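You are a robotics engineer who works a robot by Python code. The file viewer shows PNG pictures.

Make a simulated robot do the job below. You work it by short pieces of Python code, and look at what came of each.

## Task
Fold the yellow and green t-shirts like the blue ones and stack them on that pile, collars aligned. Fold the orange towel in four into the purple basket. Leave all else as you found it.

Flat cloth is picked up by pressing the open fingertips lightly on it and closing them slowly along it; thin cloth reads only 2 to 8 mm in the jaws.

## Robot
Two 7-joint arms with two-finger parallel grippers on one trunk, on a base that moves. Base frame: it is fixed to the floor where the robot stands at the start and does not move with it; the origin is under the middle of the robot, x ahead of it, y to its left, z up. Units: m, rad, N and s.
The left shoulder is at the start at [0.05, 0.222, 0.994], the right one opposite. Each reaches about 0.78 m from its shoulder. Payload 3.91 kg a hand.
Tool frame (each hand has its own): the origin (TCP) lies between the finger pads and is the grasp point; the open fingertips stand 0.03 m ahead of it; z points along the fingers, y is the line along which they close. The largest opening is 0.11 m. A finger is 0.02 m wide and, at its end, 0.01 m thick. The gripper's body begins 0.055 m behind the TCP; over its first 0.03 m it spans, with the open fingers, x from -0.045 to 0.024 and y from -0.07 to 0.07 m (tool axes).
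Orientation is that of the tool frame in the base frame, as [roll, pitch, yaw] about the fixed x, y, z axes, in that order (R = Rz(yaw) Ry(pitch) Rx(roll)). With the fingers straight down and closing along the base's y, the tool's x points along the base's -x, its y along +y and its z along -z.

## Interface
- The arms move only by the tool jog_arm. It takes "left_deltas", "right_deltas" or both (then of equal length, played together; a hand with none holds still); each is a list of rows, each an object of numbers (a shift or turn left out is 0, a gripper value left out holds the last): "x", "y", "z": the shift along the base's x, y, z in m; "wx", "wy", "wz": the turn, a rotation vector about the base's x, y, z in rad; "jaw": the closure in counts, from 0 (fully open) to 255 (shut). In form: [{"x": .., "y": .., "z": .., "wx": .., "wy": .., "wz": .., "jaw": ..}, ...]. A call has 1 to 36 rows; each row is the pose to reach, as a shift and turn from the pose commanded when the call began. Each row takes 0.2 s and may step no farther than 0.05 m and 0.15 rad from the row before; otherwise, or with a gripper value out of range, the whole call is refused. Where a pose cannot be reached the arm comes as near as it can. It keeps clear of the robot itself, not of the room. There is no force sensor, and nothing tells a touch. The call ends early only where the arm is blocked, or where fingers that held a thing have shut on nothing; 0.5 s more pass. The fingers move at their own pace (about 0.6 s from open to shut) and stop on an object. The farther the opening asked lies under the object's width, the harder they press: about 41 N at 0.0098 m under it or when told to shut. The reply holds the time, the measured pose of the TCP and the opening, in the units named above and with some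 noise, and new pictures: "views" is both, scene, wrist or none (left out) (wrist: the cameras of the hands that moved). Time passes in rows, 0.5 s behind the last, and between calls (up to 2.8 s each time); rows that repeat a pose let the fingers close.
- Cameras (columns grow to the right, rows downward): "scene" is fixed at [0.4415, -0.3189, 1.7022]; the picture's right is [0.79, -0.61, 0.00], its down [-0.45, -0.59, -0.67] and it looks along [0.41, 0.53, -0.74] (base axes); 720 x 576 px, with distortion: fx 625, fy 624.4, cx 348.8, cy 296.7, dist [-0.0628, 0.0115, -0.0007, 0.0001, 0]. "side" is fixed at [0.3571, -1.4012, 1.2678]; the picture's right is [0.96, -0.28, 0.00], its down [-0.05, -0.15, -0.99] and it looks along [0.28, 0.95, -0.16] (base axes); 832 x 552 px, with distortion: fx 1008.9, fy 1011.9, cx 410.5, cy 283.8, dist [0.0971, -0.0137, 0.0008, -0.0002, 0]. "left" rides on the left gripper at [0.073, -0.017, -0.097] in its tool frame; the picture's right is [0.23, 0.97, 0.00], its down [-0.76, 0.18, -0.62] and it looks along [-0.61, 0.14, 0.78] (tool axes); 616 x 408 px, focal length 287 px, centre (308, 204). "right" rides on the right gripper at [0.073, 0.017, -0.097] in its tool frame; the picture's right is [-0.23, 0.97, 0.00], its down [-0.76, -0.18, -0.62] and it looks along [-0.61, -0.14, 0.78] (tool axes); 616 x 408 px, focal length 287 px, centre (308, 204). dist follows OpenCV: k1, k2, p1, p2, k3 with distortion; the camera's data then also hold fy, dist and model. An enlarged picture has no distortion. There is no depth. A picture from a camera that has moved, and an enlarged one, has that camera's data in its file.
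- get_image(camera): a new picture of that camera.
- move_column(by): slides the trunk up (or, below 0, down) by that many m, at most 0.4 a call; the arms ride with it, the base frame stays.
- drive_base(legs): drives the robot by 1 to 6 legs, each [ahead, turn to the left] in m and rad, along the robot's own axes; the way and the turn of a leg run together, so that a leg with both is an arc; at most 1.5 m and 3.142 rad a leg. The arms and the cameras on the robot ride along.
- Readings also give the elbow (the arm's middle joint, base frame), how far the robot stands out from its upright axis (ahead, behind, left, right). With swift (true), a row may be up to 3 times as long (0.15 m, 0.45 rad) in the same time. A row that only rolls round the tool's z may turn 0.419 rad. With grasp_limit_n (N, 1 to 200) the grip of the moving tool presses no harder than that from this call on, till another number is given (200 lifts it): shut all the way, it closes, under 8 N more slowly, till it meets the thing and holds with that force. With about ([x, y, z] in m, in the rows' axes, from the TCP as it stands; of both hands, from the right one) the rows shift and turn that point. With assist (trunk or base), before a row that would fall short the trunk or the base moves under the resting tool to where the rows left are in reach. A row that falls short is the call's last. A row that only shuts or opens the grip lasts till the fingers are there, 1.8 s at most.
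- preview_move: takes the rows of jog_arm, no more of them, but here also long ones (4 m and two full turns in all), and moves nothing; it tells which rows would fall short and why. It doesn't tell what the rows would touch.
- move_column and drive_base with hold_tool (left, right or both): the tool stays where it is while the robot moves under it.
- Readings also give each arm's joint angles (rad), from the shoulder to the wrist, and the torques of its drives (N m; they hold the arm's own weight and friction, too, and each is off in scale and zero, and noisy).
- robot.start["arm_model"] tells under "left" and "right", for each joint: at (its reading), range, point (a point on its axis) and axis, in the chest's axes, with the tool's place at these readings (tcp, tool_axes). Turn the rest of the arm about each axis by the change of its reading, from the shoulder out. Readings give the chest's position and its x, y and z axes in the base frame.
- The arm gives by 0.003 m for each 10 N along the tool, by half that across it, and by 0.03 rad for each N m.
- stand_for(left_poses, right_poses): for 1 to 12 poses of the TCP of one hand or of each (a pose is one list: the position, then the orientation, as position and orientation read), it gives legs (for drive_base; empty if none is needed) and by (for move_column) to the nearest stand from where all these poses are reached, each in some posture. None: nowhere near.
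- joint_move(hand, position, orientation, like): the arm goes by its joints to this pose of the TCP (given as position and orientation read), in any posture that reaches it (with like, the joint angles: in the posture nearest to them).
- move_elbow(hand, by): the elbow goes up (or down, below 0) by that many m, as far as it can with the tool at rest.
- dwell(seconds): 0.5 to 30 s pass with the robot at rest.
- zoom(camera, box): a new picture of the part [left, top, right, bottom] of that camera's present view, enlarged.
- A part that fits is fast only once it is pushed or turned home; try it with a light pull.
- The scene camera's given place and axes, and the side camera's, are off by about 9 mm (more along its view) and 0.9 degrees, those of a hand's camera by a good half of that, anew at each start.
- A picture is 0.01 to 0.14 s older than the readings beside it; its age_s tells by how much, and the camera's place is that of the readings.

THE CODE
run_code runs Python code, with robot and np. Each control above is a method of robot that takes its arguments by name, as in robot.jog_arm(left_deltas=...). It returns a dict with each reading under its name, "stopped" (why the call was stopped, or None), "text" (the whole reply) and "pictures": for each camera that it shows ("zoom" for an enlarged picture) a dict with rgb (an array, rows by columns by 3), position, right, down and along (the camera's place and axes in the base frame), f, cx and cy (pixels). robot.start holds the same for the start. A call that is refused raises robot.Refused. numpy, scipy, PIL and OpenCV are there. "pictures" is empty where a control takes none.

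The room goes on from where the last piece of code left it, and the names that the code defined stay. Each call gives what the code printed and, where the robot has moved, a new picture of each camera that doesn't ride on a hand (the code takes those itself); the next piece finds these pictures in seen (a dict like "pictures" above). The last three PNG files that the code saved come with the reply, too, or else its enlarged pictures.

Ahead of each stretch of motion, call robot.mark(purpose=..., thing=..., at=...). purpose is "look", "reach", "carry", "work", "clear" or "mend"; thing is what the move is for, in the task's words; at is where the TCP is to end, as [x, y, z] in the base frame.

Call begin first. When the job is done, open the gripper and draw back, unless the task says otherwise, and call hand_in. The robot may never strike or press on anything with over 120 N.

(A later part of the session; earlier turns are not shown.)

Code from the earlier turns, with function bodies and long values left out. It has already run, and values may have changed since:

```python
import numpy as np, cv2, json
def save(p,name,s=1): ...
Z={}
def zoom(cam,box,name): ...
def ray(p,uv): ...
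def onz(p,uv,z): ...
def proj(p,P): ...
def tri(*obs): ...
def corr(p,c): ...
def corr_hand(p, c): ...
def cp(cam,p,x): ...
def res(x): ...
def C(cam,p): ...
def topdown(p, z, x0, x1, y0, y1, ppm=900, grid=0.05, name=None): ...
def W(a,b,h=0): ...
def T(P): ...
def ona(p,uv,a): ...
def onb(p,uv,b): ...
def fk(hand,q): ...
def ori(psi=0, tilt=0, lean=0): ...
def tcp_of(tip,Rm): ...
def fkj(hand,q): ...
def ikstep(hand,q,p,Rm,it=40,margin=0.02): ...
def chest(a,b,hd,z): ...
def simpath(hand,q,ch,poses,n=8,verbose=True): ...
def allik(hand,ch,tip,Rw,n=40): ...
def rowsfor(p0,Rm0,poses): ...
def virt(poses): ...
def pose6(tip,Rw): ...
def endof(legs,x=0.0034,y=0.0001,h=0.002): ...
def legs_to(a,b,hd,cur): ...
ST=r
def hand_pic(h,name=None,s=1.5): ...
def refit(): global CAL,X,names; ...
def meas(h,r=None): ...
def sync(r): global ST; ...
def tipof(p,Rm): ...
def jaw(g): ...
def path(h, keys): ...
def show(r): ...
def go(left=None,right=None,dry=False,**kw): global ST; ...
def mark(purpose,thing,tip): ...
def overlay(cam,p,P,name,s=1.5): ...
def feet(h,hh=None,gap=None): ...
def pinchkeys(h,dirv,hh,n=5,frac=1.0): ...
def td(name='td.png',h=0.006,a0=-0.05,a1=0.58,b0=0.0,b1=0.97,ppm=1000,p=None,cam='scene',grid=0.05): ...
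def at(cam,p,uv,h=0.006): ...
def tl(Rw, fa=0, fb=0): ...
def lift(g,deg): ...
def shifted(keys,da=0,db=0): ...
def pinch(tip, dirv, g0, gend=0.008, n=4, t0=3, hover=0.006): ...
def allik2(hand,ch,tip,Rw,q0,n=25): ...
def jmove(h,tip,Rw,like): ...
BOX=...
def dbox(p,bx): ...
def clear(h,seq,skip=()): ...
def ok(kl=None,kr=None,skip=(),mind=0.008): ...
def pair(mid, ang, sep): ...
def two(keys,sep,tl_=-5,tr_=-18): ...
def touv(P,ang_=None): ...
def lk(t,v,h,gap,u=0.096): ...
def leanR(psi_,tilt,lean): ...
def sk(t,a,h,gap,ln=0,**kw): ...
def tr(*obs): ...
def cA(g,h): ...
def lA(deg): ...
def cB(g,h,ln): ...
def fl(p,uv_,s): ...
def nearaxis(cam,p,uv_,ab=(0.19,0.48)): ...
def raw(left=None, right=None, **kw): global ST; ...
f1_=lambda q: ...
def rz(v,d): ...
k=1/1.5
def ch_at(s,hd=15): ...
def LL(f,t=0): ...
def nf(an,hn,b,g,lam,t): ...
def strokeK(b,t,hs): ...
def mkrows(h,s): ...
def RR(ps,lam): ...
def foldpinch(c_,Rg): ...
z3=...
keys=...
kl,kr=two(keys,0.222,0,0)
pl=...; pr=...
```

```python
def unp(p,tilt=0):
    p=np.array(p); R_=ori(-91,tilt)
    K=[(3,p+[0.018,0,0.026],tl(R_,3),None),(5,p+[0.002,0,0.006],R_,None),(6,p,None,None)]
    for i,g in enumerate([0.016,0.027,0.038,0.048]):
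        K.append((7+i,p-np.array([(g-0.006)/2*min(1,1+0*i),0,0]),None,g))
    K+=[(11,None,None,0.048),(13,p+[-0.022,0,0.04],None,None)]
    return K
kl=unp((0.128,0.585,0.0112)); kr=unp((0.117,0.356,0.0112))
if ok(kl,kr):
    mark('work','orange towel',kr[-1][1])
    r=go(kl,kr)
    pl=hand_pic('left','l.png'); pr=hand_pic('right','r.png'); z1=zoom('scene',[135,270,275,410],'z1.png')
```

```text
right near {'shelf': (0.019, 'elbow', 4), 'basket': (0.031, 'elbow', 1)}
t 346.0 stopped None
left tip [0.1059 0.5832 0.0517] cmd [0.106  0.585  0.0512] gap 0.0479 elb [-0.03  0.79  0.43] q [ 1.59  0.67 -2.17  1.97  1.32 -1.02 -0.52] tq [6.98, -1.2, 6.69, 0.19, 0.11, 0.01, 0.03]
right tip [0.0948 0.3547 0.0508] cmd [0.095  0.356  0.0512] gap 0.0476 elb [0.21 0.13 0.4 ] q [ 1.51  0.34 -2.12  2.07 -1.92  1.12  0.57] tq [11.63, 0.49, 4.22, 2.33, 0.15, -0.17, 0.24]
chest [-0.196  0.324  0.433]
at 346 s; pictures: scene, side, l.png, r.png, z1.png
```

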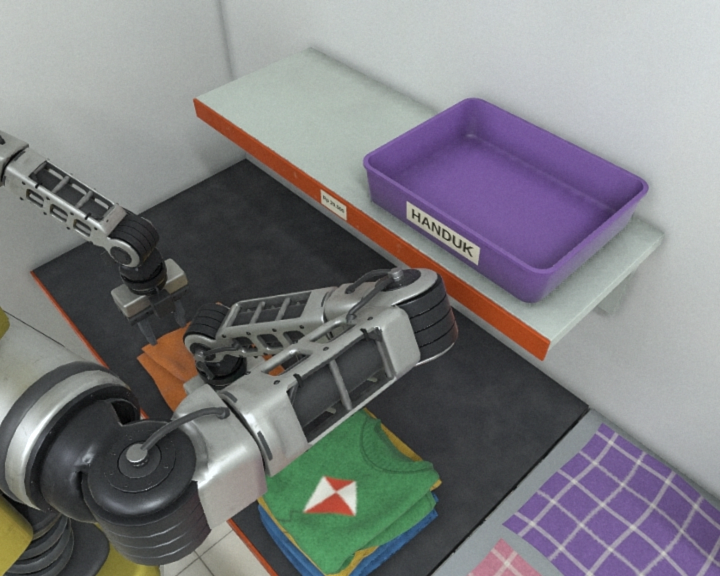

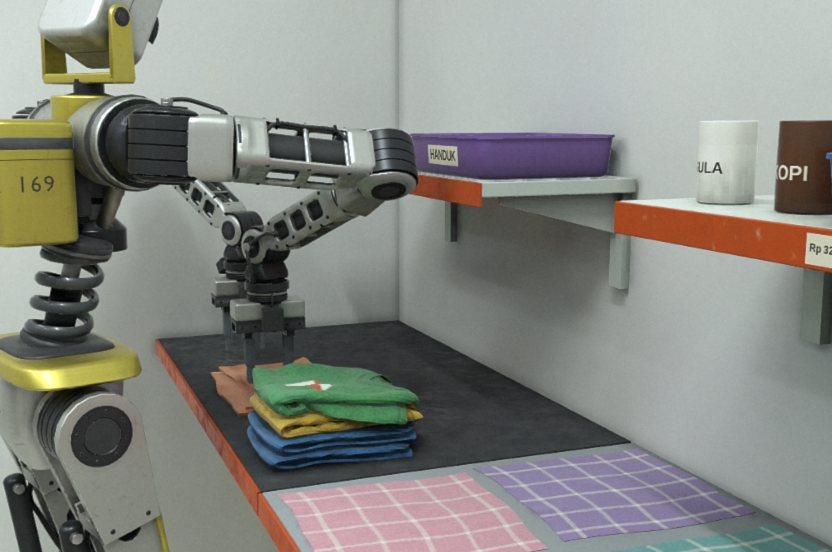

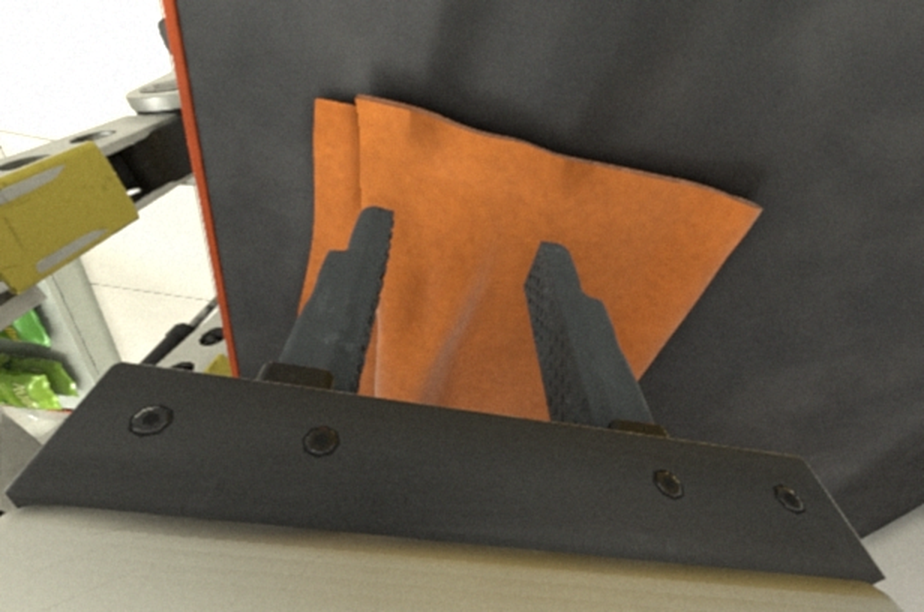

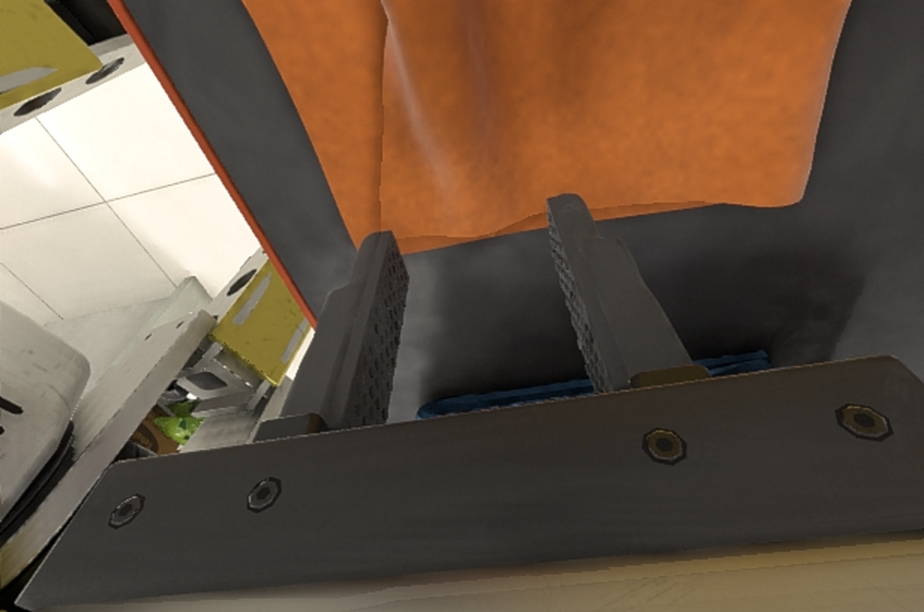

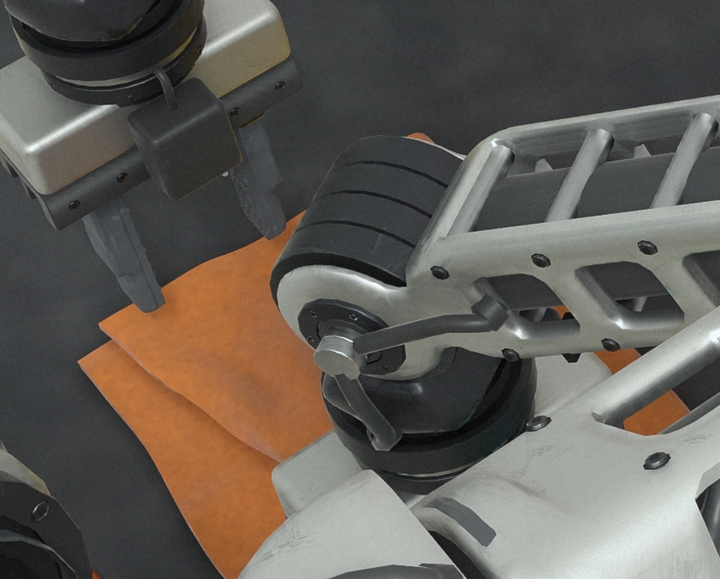

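```python
td('td1.png',h=0.011,a0=0.0,a1=0.28,b0=0.42,b1=0.66,ppm=2800,p=pl,cam='left',grid=0.02)
td('td2.png',h=0.011,a0=0.0,a1=0.28,b0=0.28,b1=0.50,ppm=2800,p=pr,cam='right',grid=0.02)
zs3=zoom('side',[195,345,325,430],'zs3.png')
```

```text
at 346 s; pictures: td1.png, td2.png, zs3.png
```

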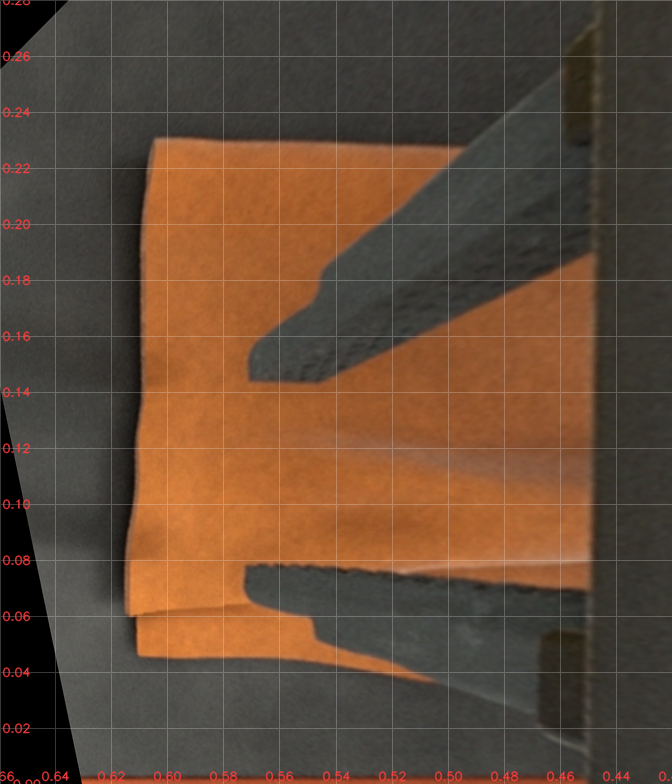

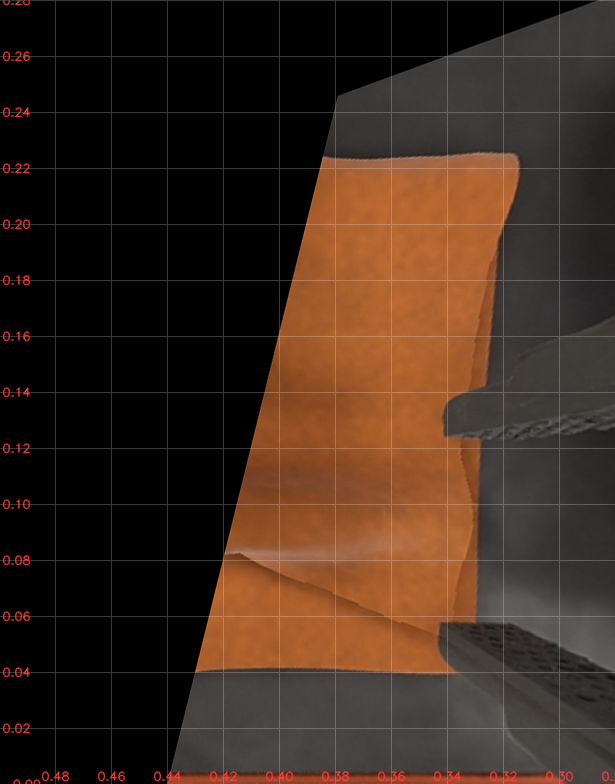

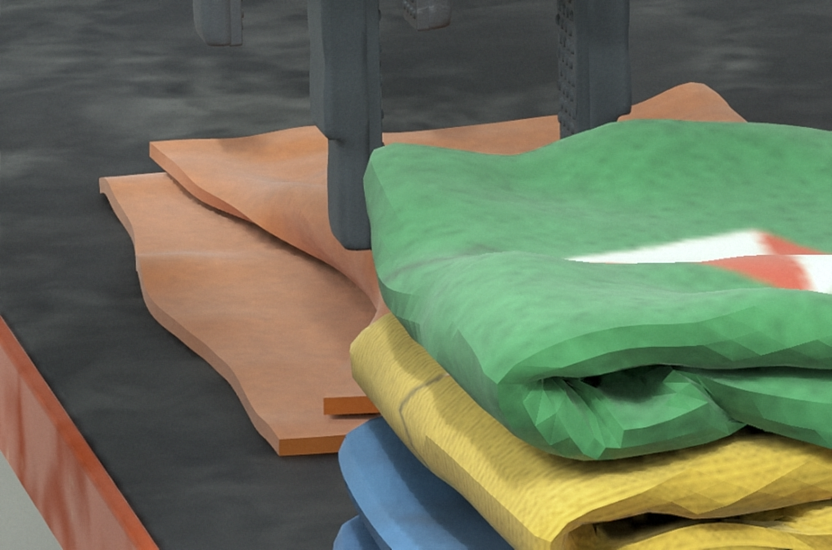

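```python
td('td.png',0.011,-0.05,0.40,0.0,0.75,1400)
pl=hand_pic('left','l.png'); pr=hand_pic('right','r.png')
```

```text
at 346 s; pictures: td.png, l.png, r.png
```

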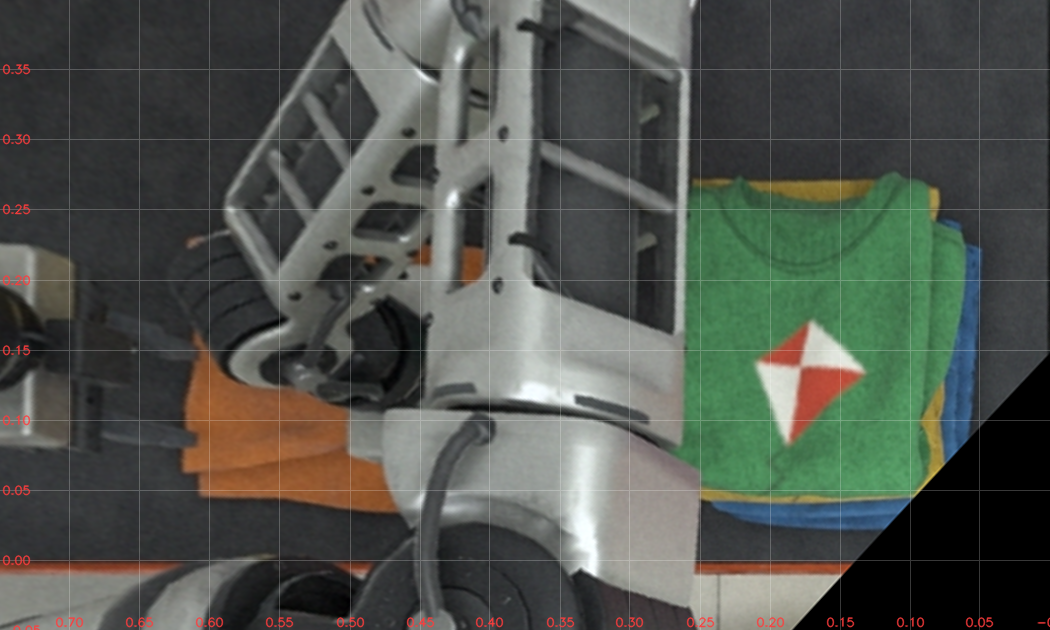

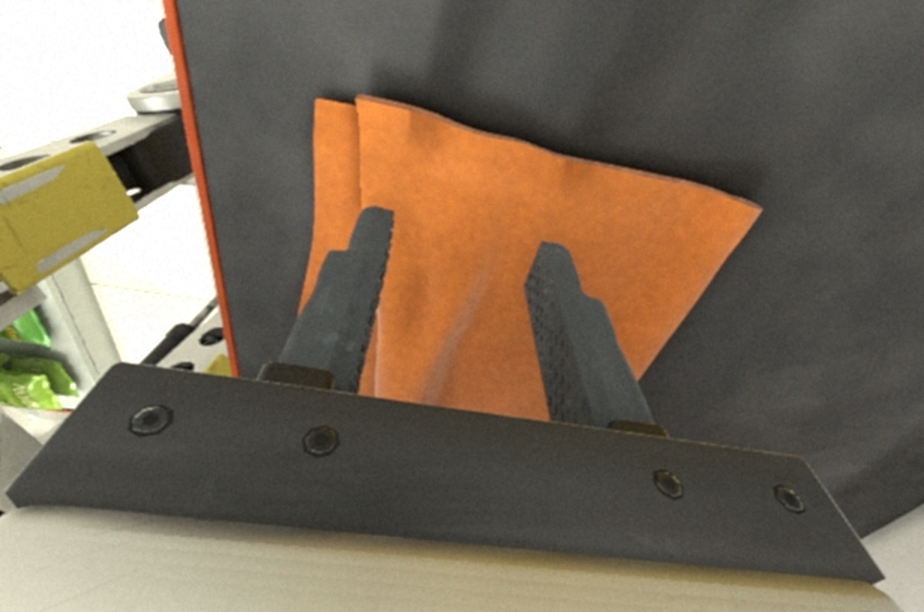

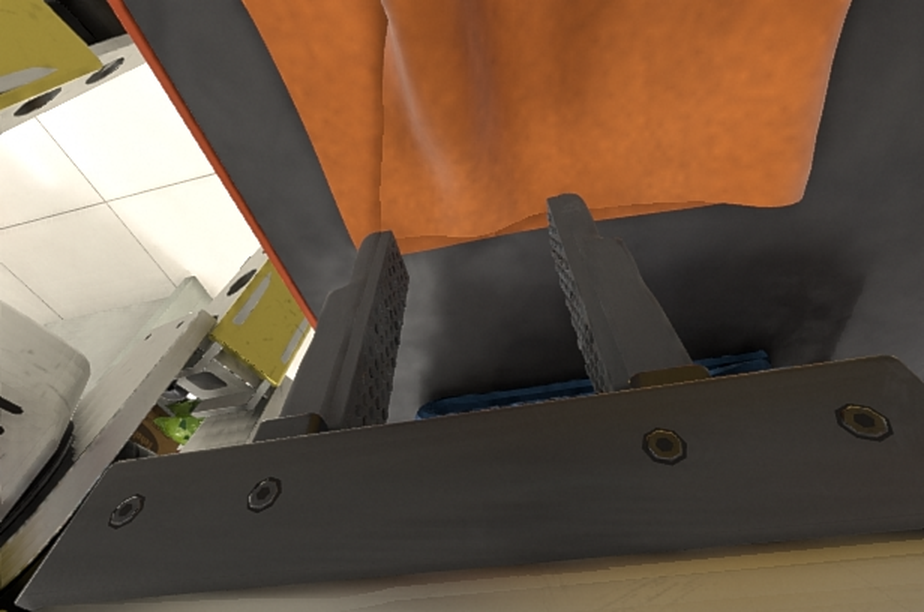

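```python
ps=robot.get_image(camera='scene')['pictures']['scene']; save(ps,'s.png',1.5)
pd=robot.get_image(camera='side')['pictures']['side']; save(pd,'d.png',1.5)
print(proj(C('scene',ps),np.array([W(0.03,0.63,0.01),W(0.25,0.63,0.01),W(0.25,0.3,0.01),W(0.03,0.3,0.01)])))
print(proj(C('side',pd),np.array([W(0.03,0.63,0.01),W(0.25,0.63,0.01),W(0.25,0.3,0.01),W(0.03,0.3,0.01)])))
```

```text
[[122.26120753 354.86048424]
 [222.67716833 292.00740961]
 [336.70063719 398.0307776 ]
 [229.54851897 482.0027136 ]]
[[199.44280607 369.44902619]
 [315.00605961 358.91433582]
 [371.23421143 403.50557436]
 [236.45323615 418.38362155]]
at 346 s; pictures: s.png, d.png
```

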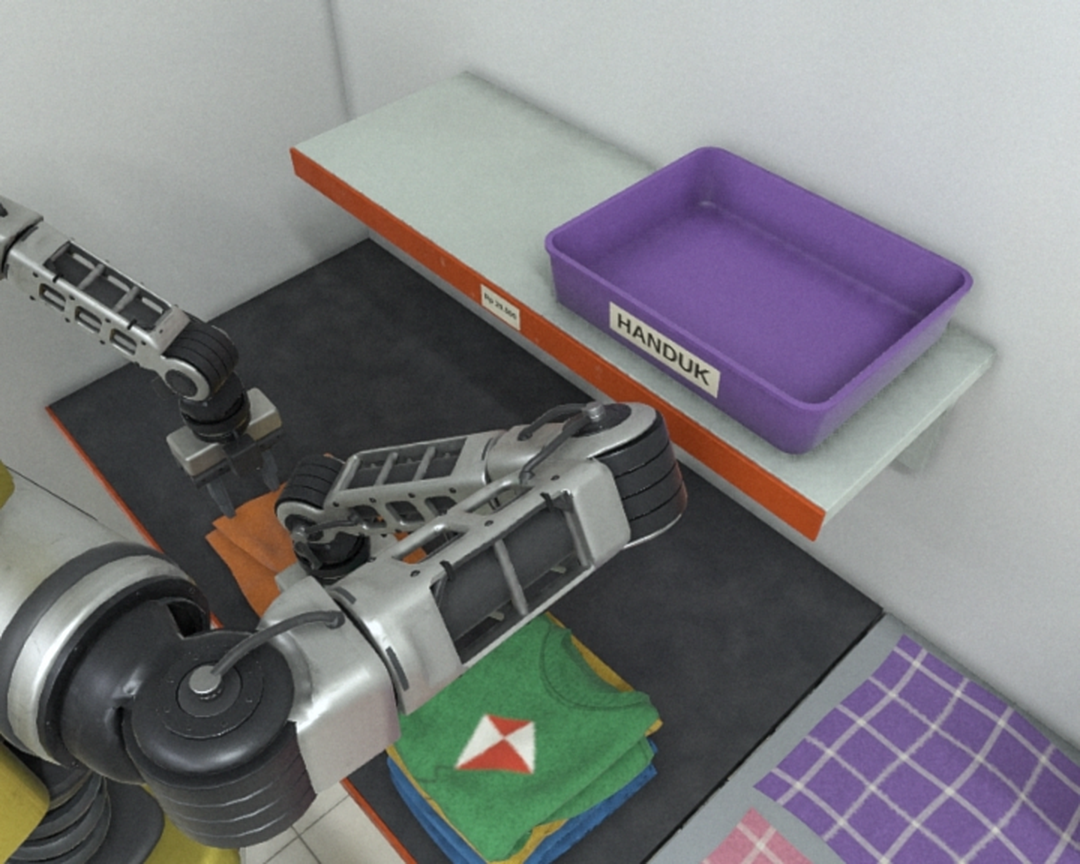

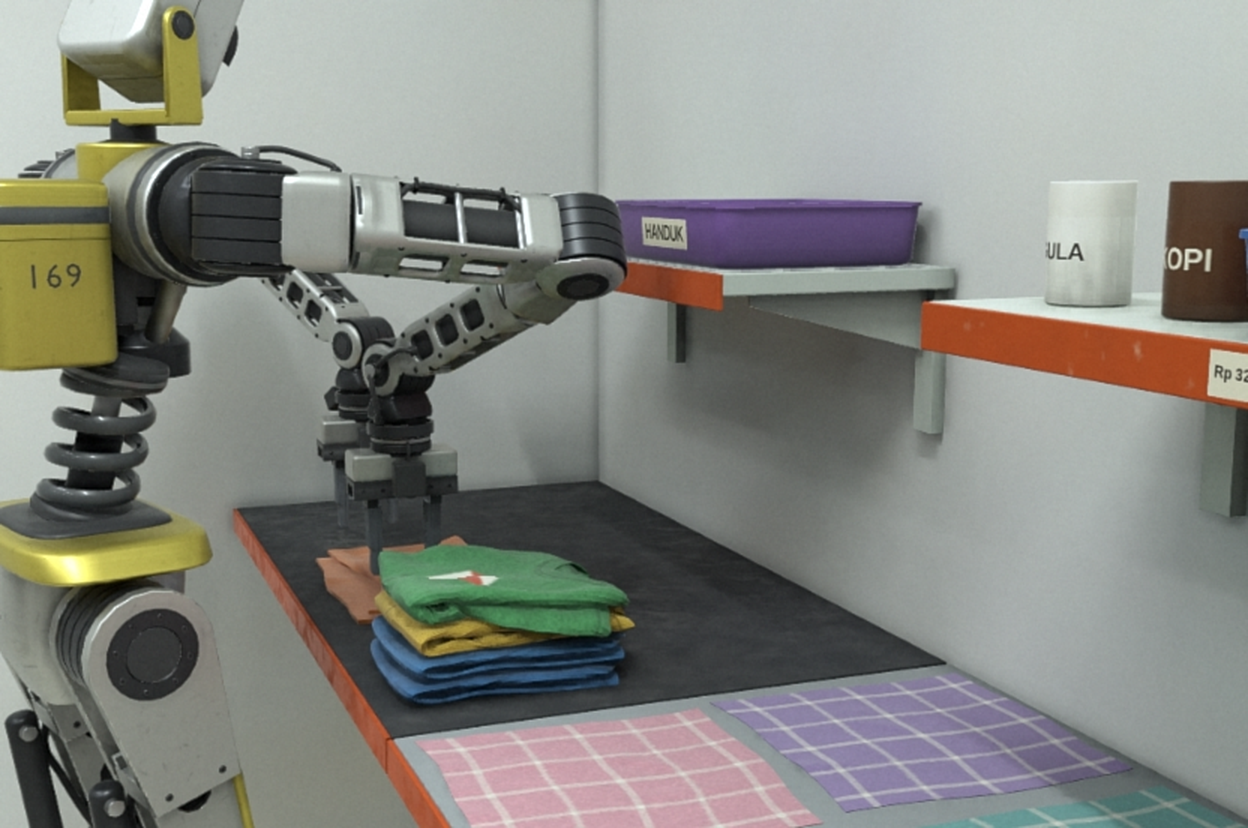

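```python
zoom('side',[195,335,335,428],'z1.png')
zoom('scene',[110,280,290,424],'z2.png')
td('td.png',0.011,0.0,0.27,0.28,0.66,2500,p=pr,cam='right',grid=0.02);
```

```text
at 346 s; pictures: z1.png, z2.png, td.png
```

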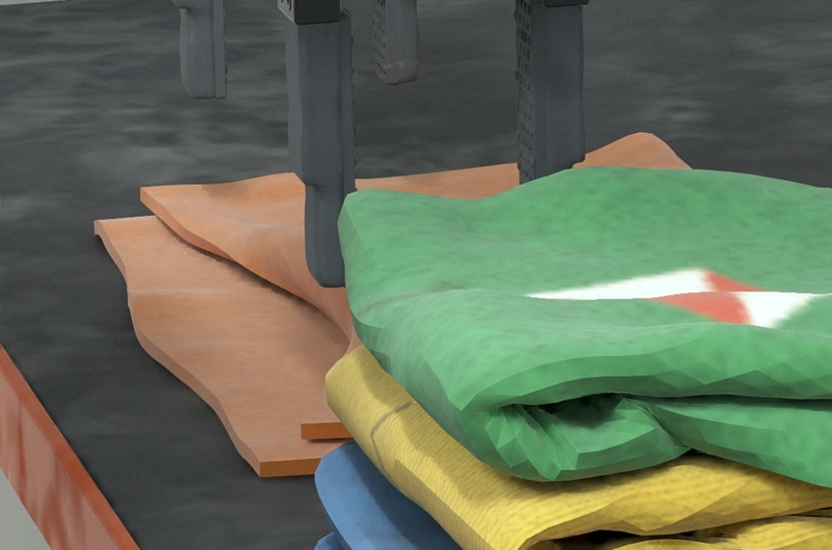

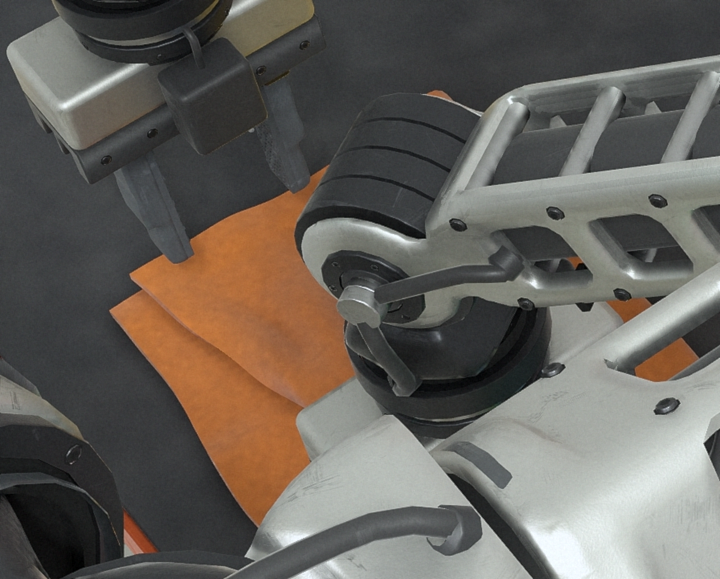

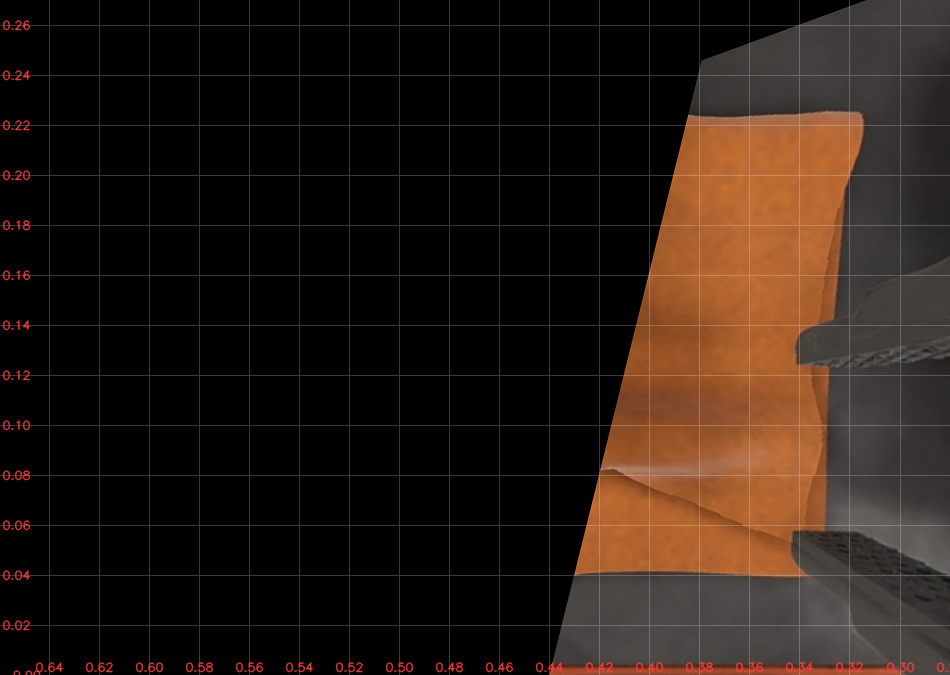

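```python
kl=[(3,(0.104,0.57,0.051),None,None),(11,(0.102,0.478,0.040),LL(-3),0.058)]
kr=[(5,(0.16,0.345,0.07),ori(-52,0),0.048),(11,(0.203,0.338,0.05),ori(0,-7),0.048)]
print(ok(kl,kr)); go(kl,kr,dry=True);
```

```text
right step 0.017 rot 0.153
right near {'shelf': (0.022, 'elbow', 1), 'basket': (0.031, 'elbow', 1)}
False
left rows 11 max step 0.016 rot 0.007
right rows 11 max step 0.017 rot 0.153
every row is in reach
at 346 s; pictures: scene, side
```

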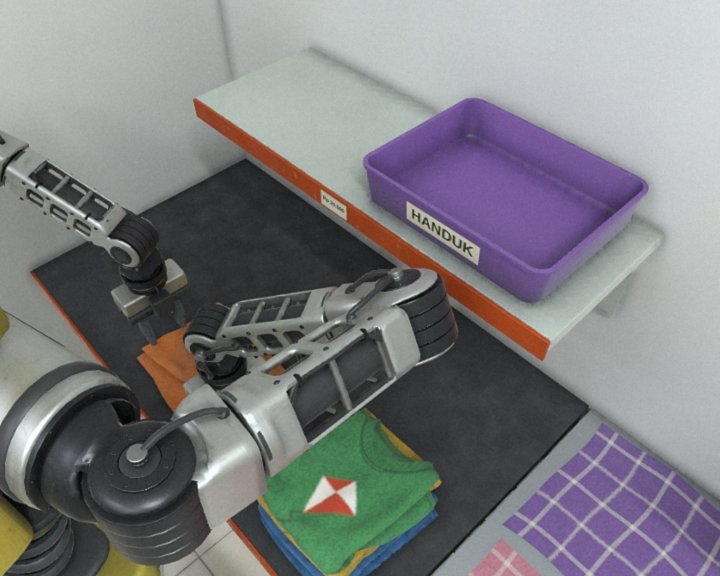

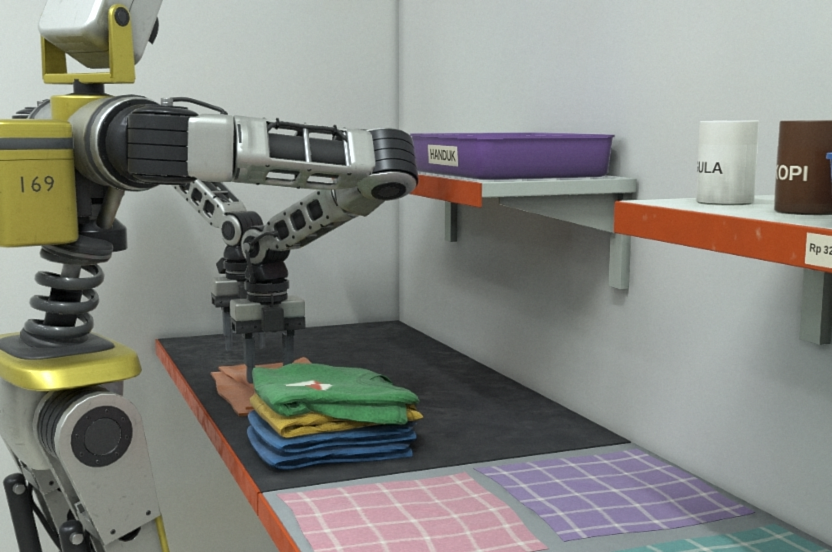

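```python
def simclear(h,keys,skip=(),verbose=True):
    s=path(h,keys)
    c=np.array(ST['chest position']);Rc=np.array(ST['chest axes']).T; q=np.array(ST[h+'_joint angles'])
    for i,(p,Rm,g) in enumerate(s):
        q,er,P=ikstep(h,q,Rc.T@(p-c),Rc.T@Rm,it=15); el=T(Rc@P[3]+c)
        if verbose and (i+1) in [k_[0] for k_ in keys]: print(i+1,tipof(p,Rm).round(3),'elb',el.round(3),'er',np.round(er,4),'q',q.round(2))
    print(clear(h,s,skip))
kr=[(5,(0.16,0.345,0.07),ori(-54,0),0.048),(12,(0.203,0.338,0.05),ori(0,-5),0.048),(16,(0.203,0.338,0.01),None,0),(22,(0.203,0.40,0.10),None,0),(26,(0.203,0.48,0.125),tl(ori(0,-5),0,8),0),(30,(0.203,0.55,0.085),tl(ori(0,-5),0,12),0),(34,(0.203,0.585,0.03),tl(ori(0,-5),0,15),0)]
simclear('right',kr); print(BOX)
```

```text
5 [0.16  0.345 0.07 ] elb [0.213 0.104 0.44 ] er 0.0003 q [ 1.64  0.42 -2.16  1.97 -1.74  1.03 -0.33]
12 [0.203 0.338 0.05 ] elb [0.213 0.097 0.428] er 0.0 q [ 1.6   0.44 -2.17  1.75 -1.56  0.99 -1.58]
16 [0.203 0.338 0.01 ] elb [0.212 0.108 0.403] er 0.0 q [ 1.51  0.41 -2.2   1.66 -1.6   0.93 -1.59]
22 [0.203 0.4   0.1  ] elb [0.213 0.142 0.448] er 0.0 q [ 1.66  0.3  -2.06  1.65 -1.42  1.1  -1.57]
26 [0.203 0.48  0.125] elb [0.209 0.18  0.444] er 0.0 q [ 1.64  0.17 -1.96  1.51 -1.38  1.06 -1.59]
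30 [0.203 0.55  0.085] elb [0.191 0.237 0.403] er 0.0 q [ 1.5  -0.03 -1.94  1.21 -1.39  0.99 -1.67]
34 [0.203 0.585 0.03 ] elb [0.166 0.27  0.357] er 0.0 q [ 1.34 -0.16 -1.95  0.94 -1.41  0.91 -1.8 ]
{'shelf': (0.02, 'elbow', 16), 'basket': (0.031, 'elbow', 20)}
{'shelf': ((0.305, 0.012, 0.351), (0.56, 0.686, 0.384)), 'brLw': ((0.525, 0.62, 0.22), (0.56, 0.66, 0.36)), 'basket': ((0.32, 0.04, 0.38), (0.55, 0.36, 0.455)), 'back': ((0.552, -2, -1), (1, 2, 2)), 'sidewall': ((-2, 0.968, -1), (1, 2, 2)), 'shelf2': ((0.305, -1.2, 0.351), (0.56, -0.28, 0.5)), 'brL0': ((0.335, 0.62, 0.338), (0.56, 0.67, 0.36)), 'brL1': ((0.385, 0.62, 0.327), (0.56, 0.67, 0.36)), 'brL2': ((0.435, 0.62, 0.316), (0.56, 0.67, 0.36)), 'brL3': ((0.485, 0.62, 0.305), (0.56, 0.67, 0.36)), 'brR0': ((0.335, 0.015, 0.338), (0.56, 0.06, 0.36)), 'brR1': ((0.385, 0.015, 0.327), (0.56, 0.06, 0.36)), 'brR2': ((0.435, 0.015, 0.316), (0.56, 0.06, 0.36)), 'brR3': ((0.485, 0.015, 0.305), (0.56, 0.06, 0.36))}
at 346 s; pictures: none, as the robot has not moved
```

```python
kl=[(3,(0.105,0.575,0.051),None,None),(12,(0.102,0.478,0.040),LL(-3),0.058)]
kr=[(6,(0.17,0.343,0.062),ori(-46,-2.5),0.048),(12,(0.203,0.338,0.045),ori(0,-5),0.046)]
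if ok(kl,kr):
    mark('mend','orange towel',(0.102,0.478,0.040)); r=go(kl,kr)
    pl=hand_pic('left','l.png'); pr=hand_pic('right','r.png')
    zoom('side',[195,335,335,428],'z1.png')
```

```text
right near {'shelf': (0.021, 'elbow', 1), 'basket': (0.031, 'elbow', 2)}
t 348.8 stopped None
left tip [0.1021 0.4768 0.0407] cmd [0.102 0.478 0.04 ] gap 0.0571 elb [0.03 0.72 0.4 ] q [ 1.48  0.36 -2.08  1.89  1.35 -1.1  -0.27] tq [7.16, -1.45, 7.1, 0.4, 0.15, -0.01, -0.03]
right tip [0.2026 0.3368 0.0448] cmd [0.203 0.338 0.045] gap 0.0476 elb [0.21 0.1  0.42] q [ 1.58  0.45 -2.17  1.74 -1.56  0.98 -1.59] tq [12.66, 0.61, 4.62, 1.37, 0.18, -0.04, 0.24]
chest [-0.196  0.324  0.433]
at 349 s; pictures: scene, side, l.png, r.png, z1.png
```

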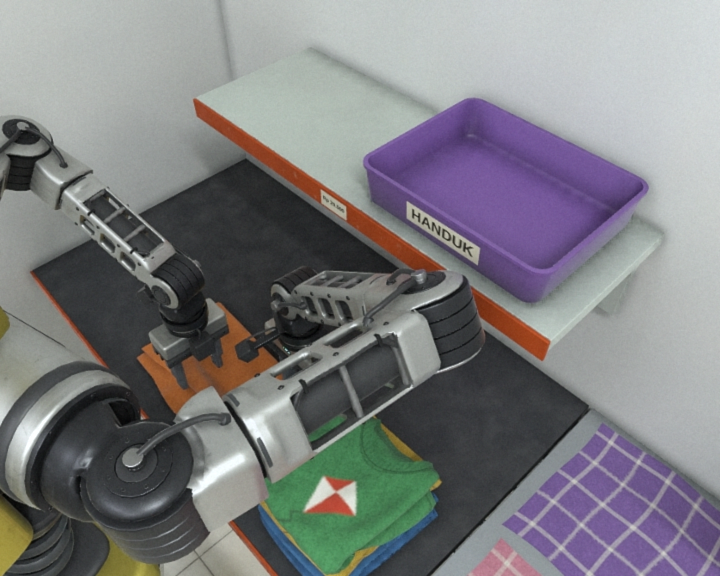

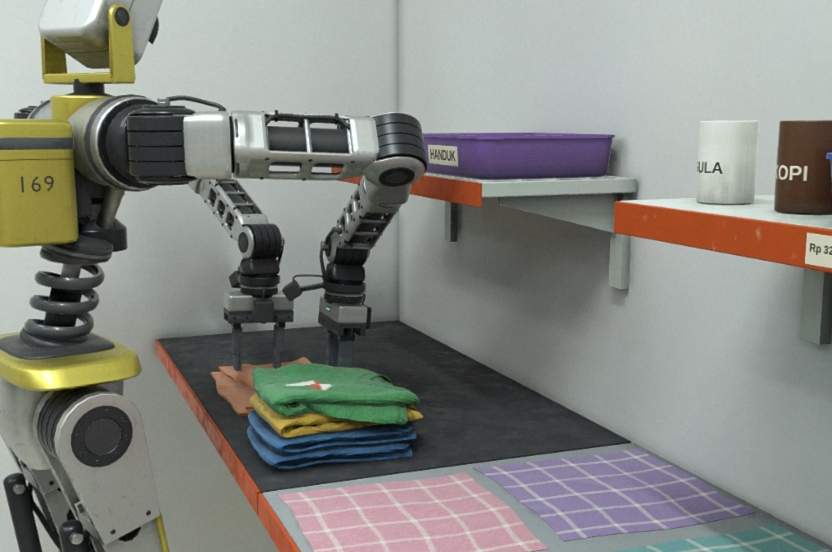

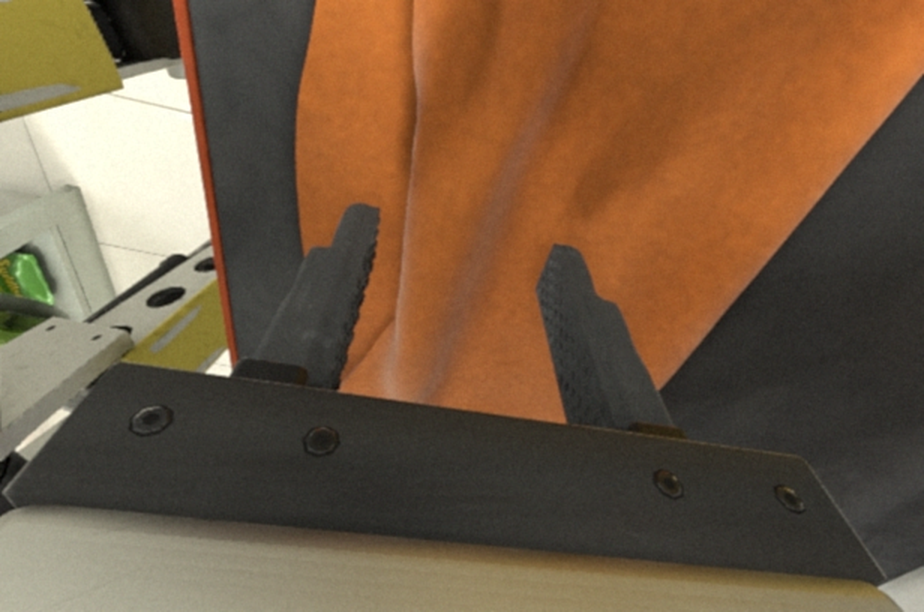

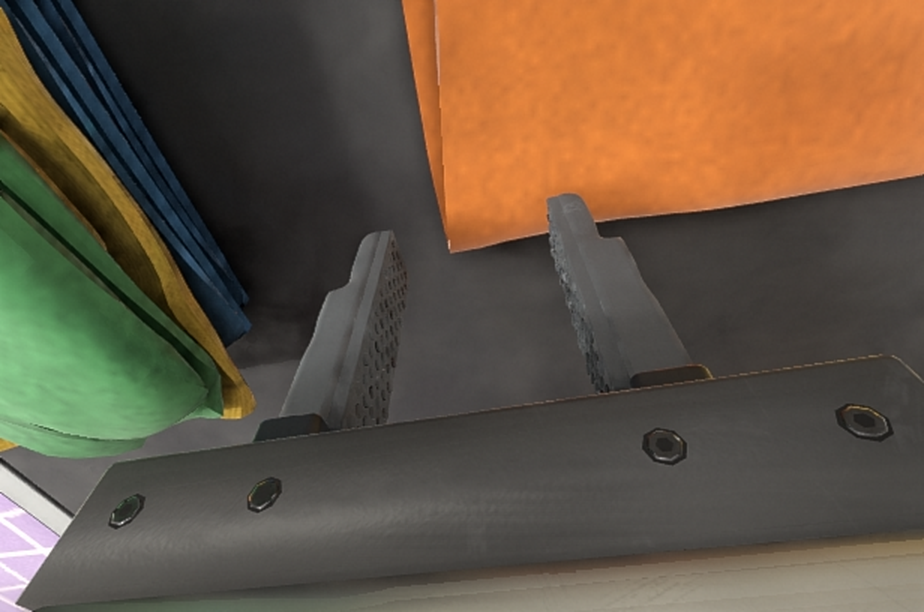

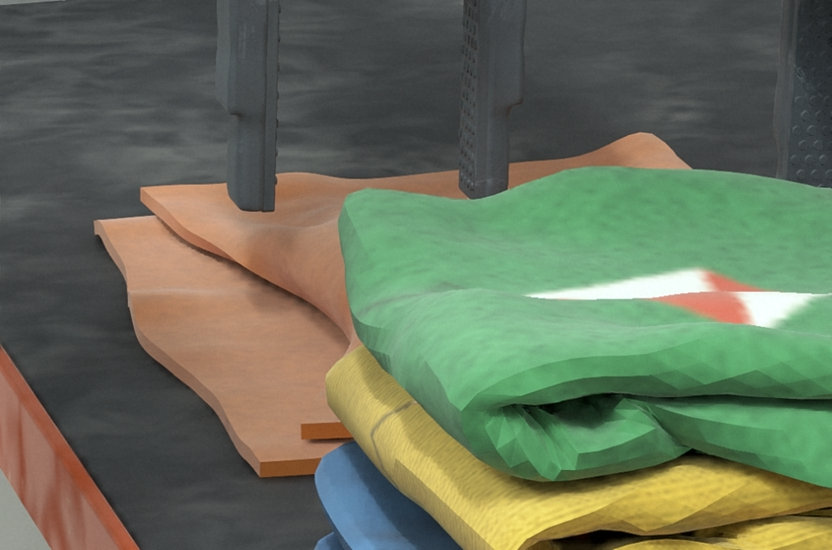

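```python
zoom('scene',[125,295,275,415],'z2.png')
td('td.png',0.016,0.0,0.27,0.30,0.64,2500,p=pl,cam='left',grid=0.02);
td('td2.png',0.011,0.0,0.27,0.30,0.64,2500,p=Z['z2.png'],cam='scene',grid=0.02);
```

```text
at 349 s; pictures: z2.png, td.png, td2.png
```

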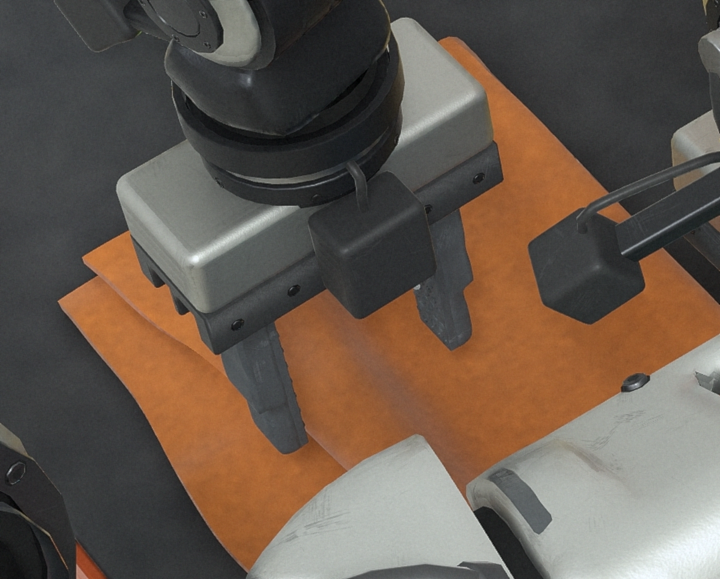

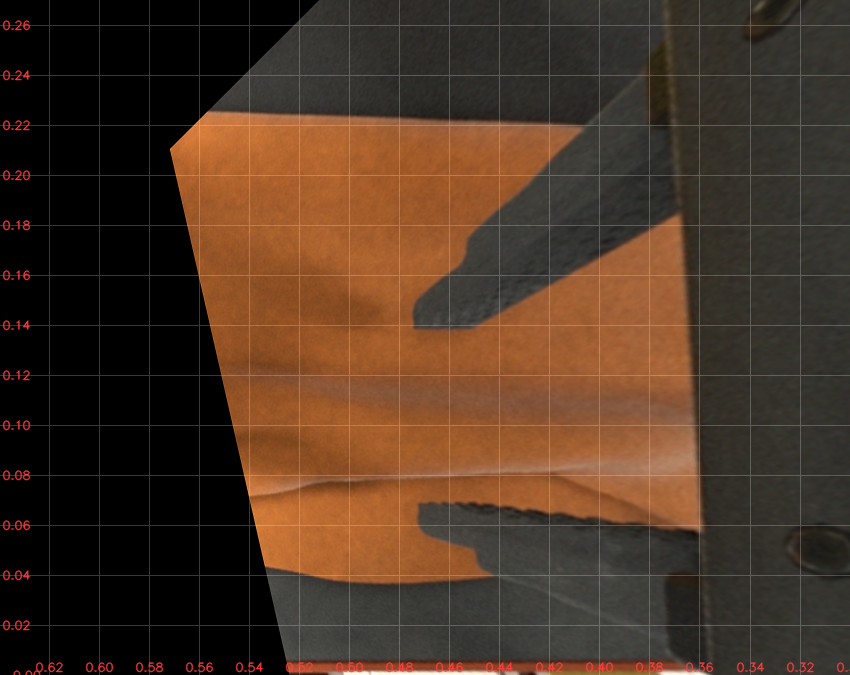

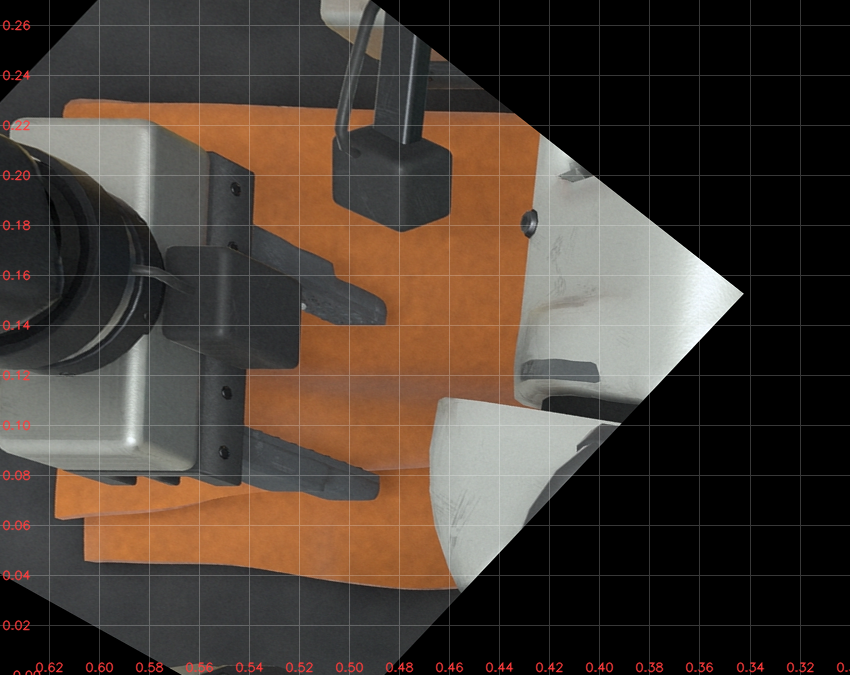

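```python
def ff(af,hf,b,g,lam):
    l=np.radians(lam); return (af-g/2*np.cos(l),b,hf-g/2*np.sin(l))
b_=0.468; L_=-3.5
kl=[(2,ff(0.131,0.016,b_,0.058,L_),LL(L_),0.058),(3,ff(0.131,0.0098,b_,0.058,L_),None,0.058),
    (4,ff(0.131,0.0098,b_,0.052,L_),None,0.058),
    (5,ff(0.131,0.0098,b_,0.042,L_),None,0.048),(6,ff(0.131,0.010,b_,0.032,L_),None,0.038),(7,ff(0.131,0.012,b_,0.027,L_),None,0.028),
    (8,(0.118,b_,0.0165),None,0.018),(9,(0.118,b_,0.019),None,0.0),(10,(0.118,b_,0.020),None,0.0),
    (14,(0.122,b_,0.042),LL(-24),0.0)]
if ok(kl):
    mark('mend','orange towel',(0.122,b_,0.042)); r=go(kl)
    pl=hand_pic('left','l.png')
    zoom('side',[195,335,335,428],'z1.png'); zoom('scene',[125,295,275,415],'z2.png')
```

```text
t 352.0 stopped None
left tip [0.1224 0.4667 0.043 ] cmd [0.122 0.468 0.042] gap 0.0065 elb [0.05 0.67 0.37] q [ 1.39  0.19 -1.97  1.41  1.81 -1.37 -0.7 ] tq [8.14, -1.56, 7.15, 0.04, 0.45, -0.21, 0.02]
right tip [0.2025 0.3369 0.0449] cmd [0.203 0.338 0.045] gap 0.0476 elb [0.21 0.1  0.42] q [ 1.58  0.45 -2.17  1.74 -1.56  0.99 -1.59] tq [12.53, 0.94, 4.94, 1.5, 0.18, -0.08, 0.2]
chest [-0.196  0.324  0.432]
at 352 s; pictures: scene, side, l.png, z1.png, z2.png
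```

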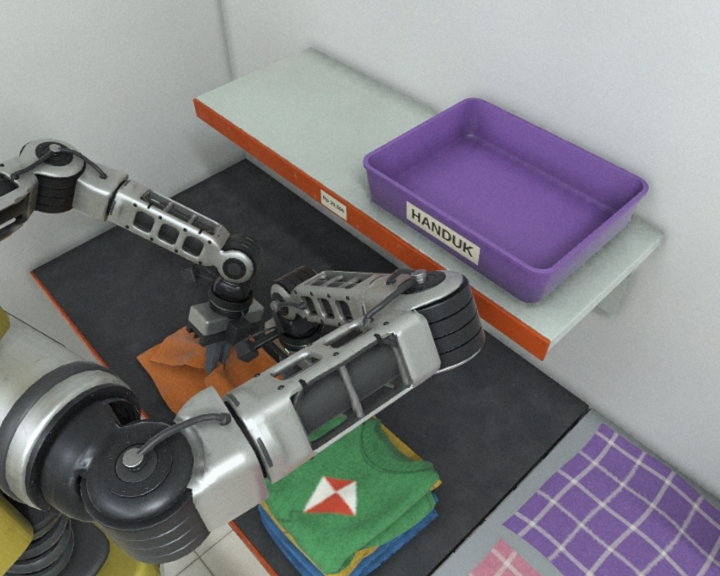

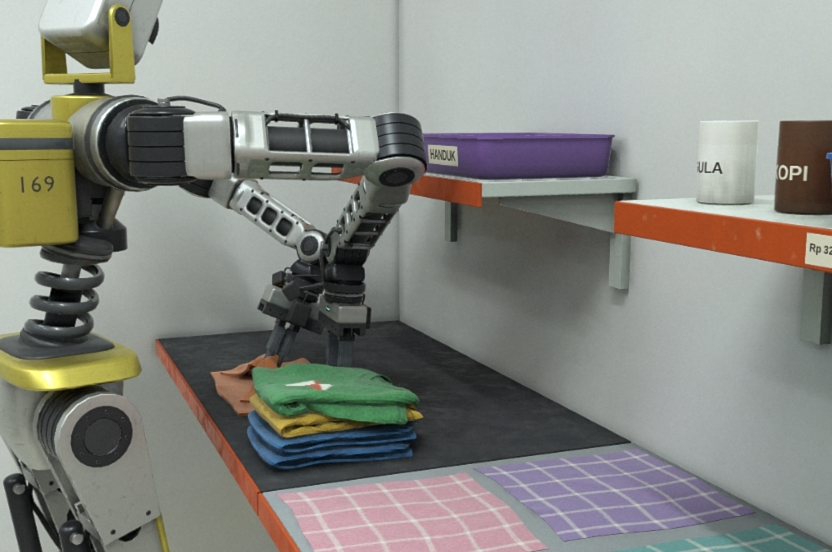

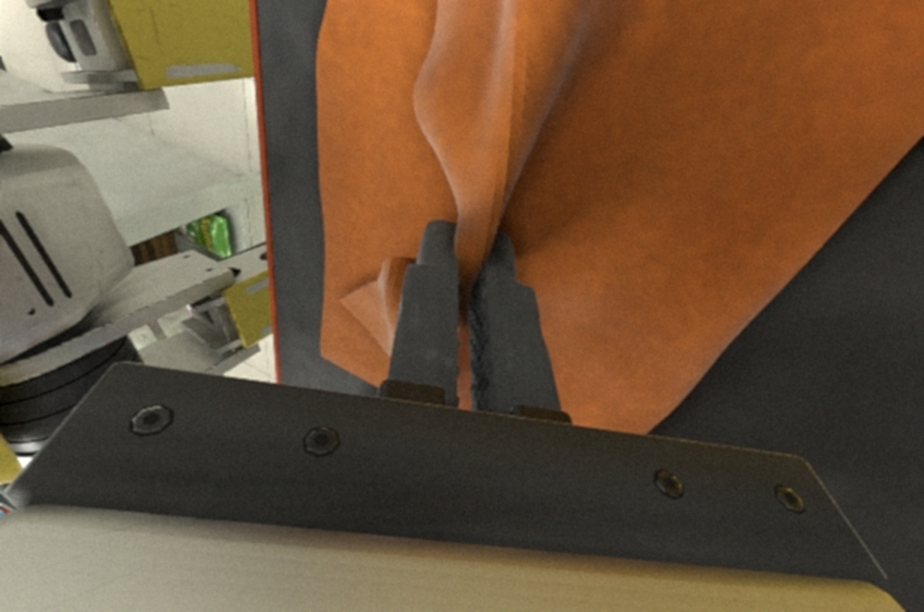

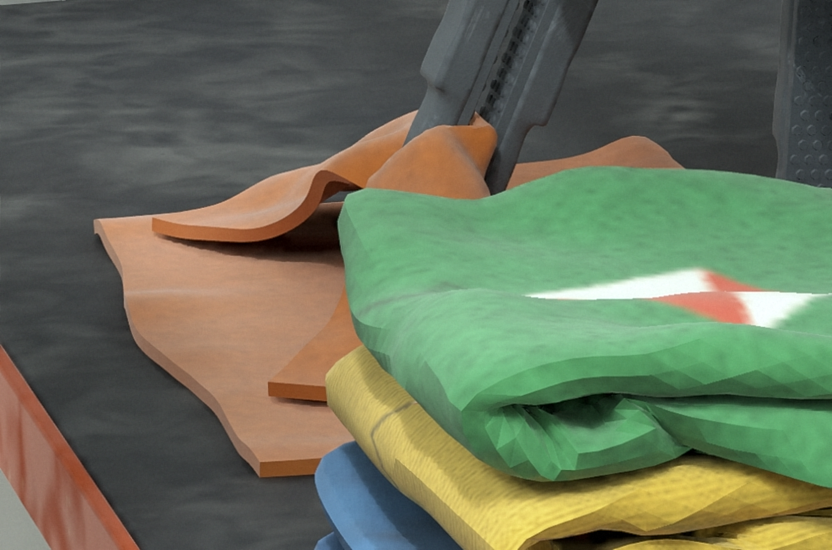

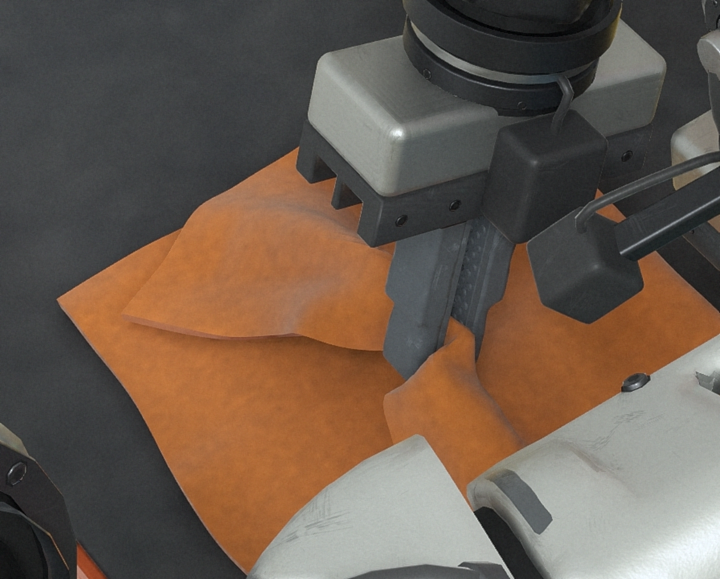

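```python
zoom('left',[220,30,420,260],'z1.png')
pr=hand_pic('right','r.png')
td('td2.png',0.011,0.0,0.27,0.30,0.64,2500,p=Z['z2.png'],cam='scene',grid=0.02);
k=1/1.5
print(at('left',pl,(340*k,299*k),0.011),at('left',pl,(321*k,356*k),0.007))
```

```text
[0.052 0.387 0.011] [0.037 0.33  0.007]
at 352 s; pictures: z1.png, r.png, td2.png
```

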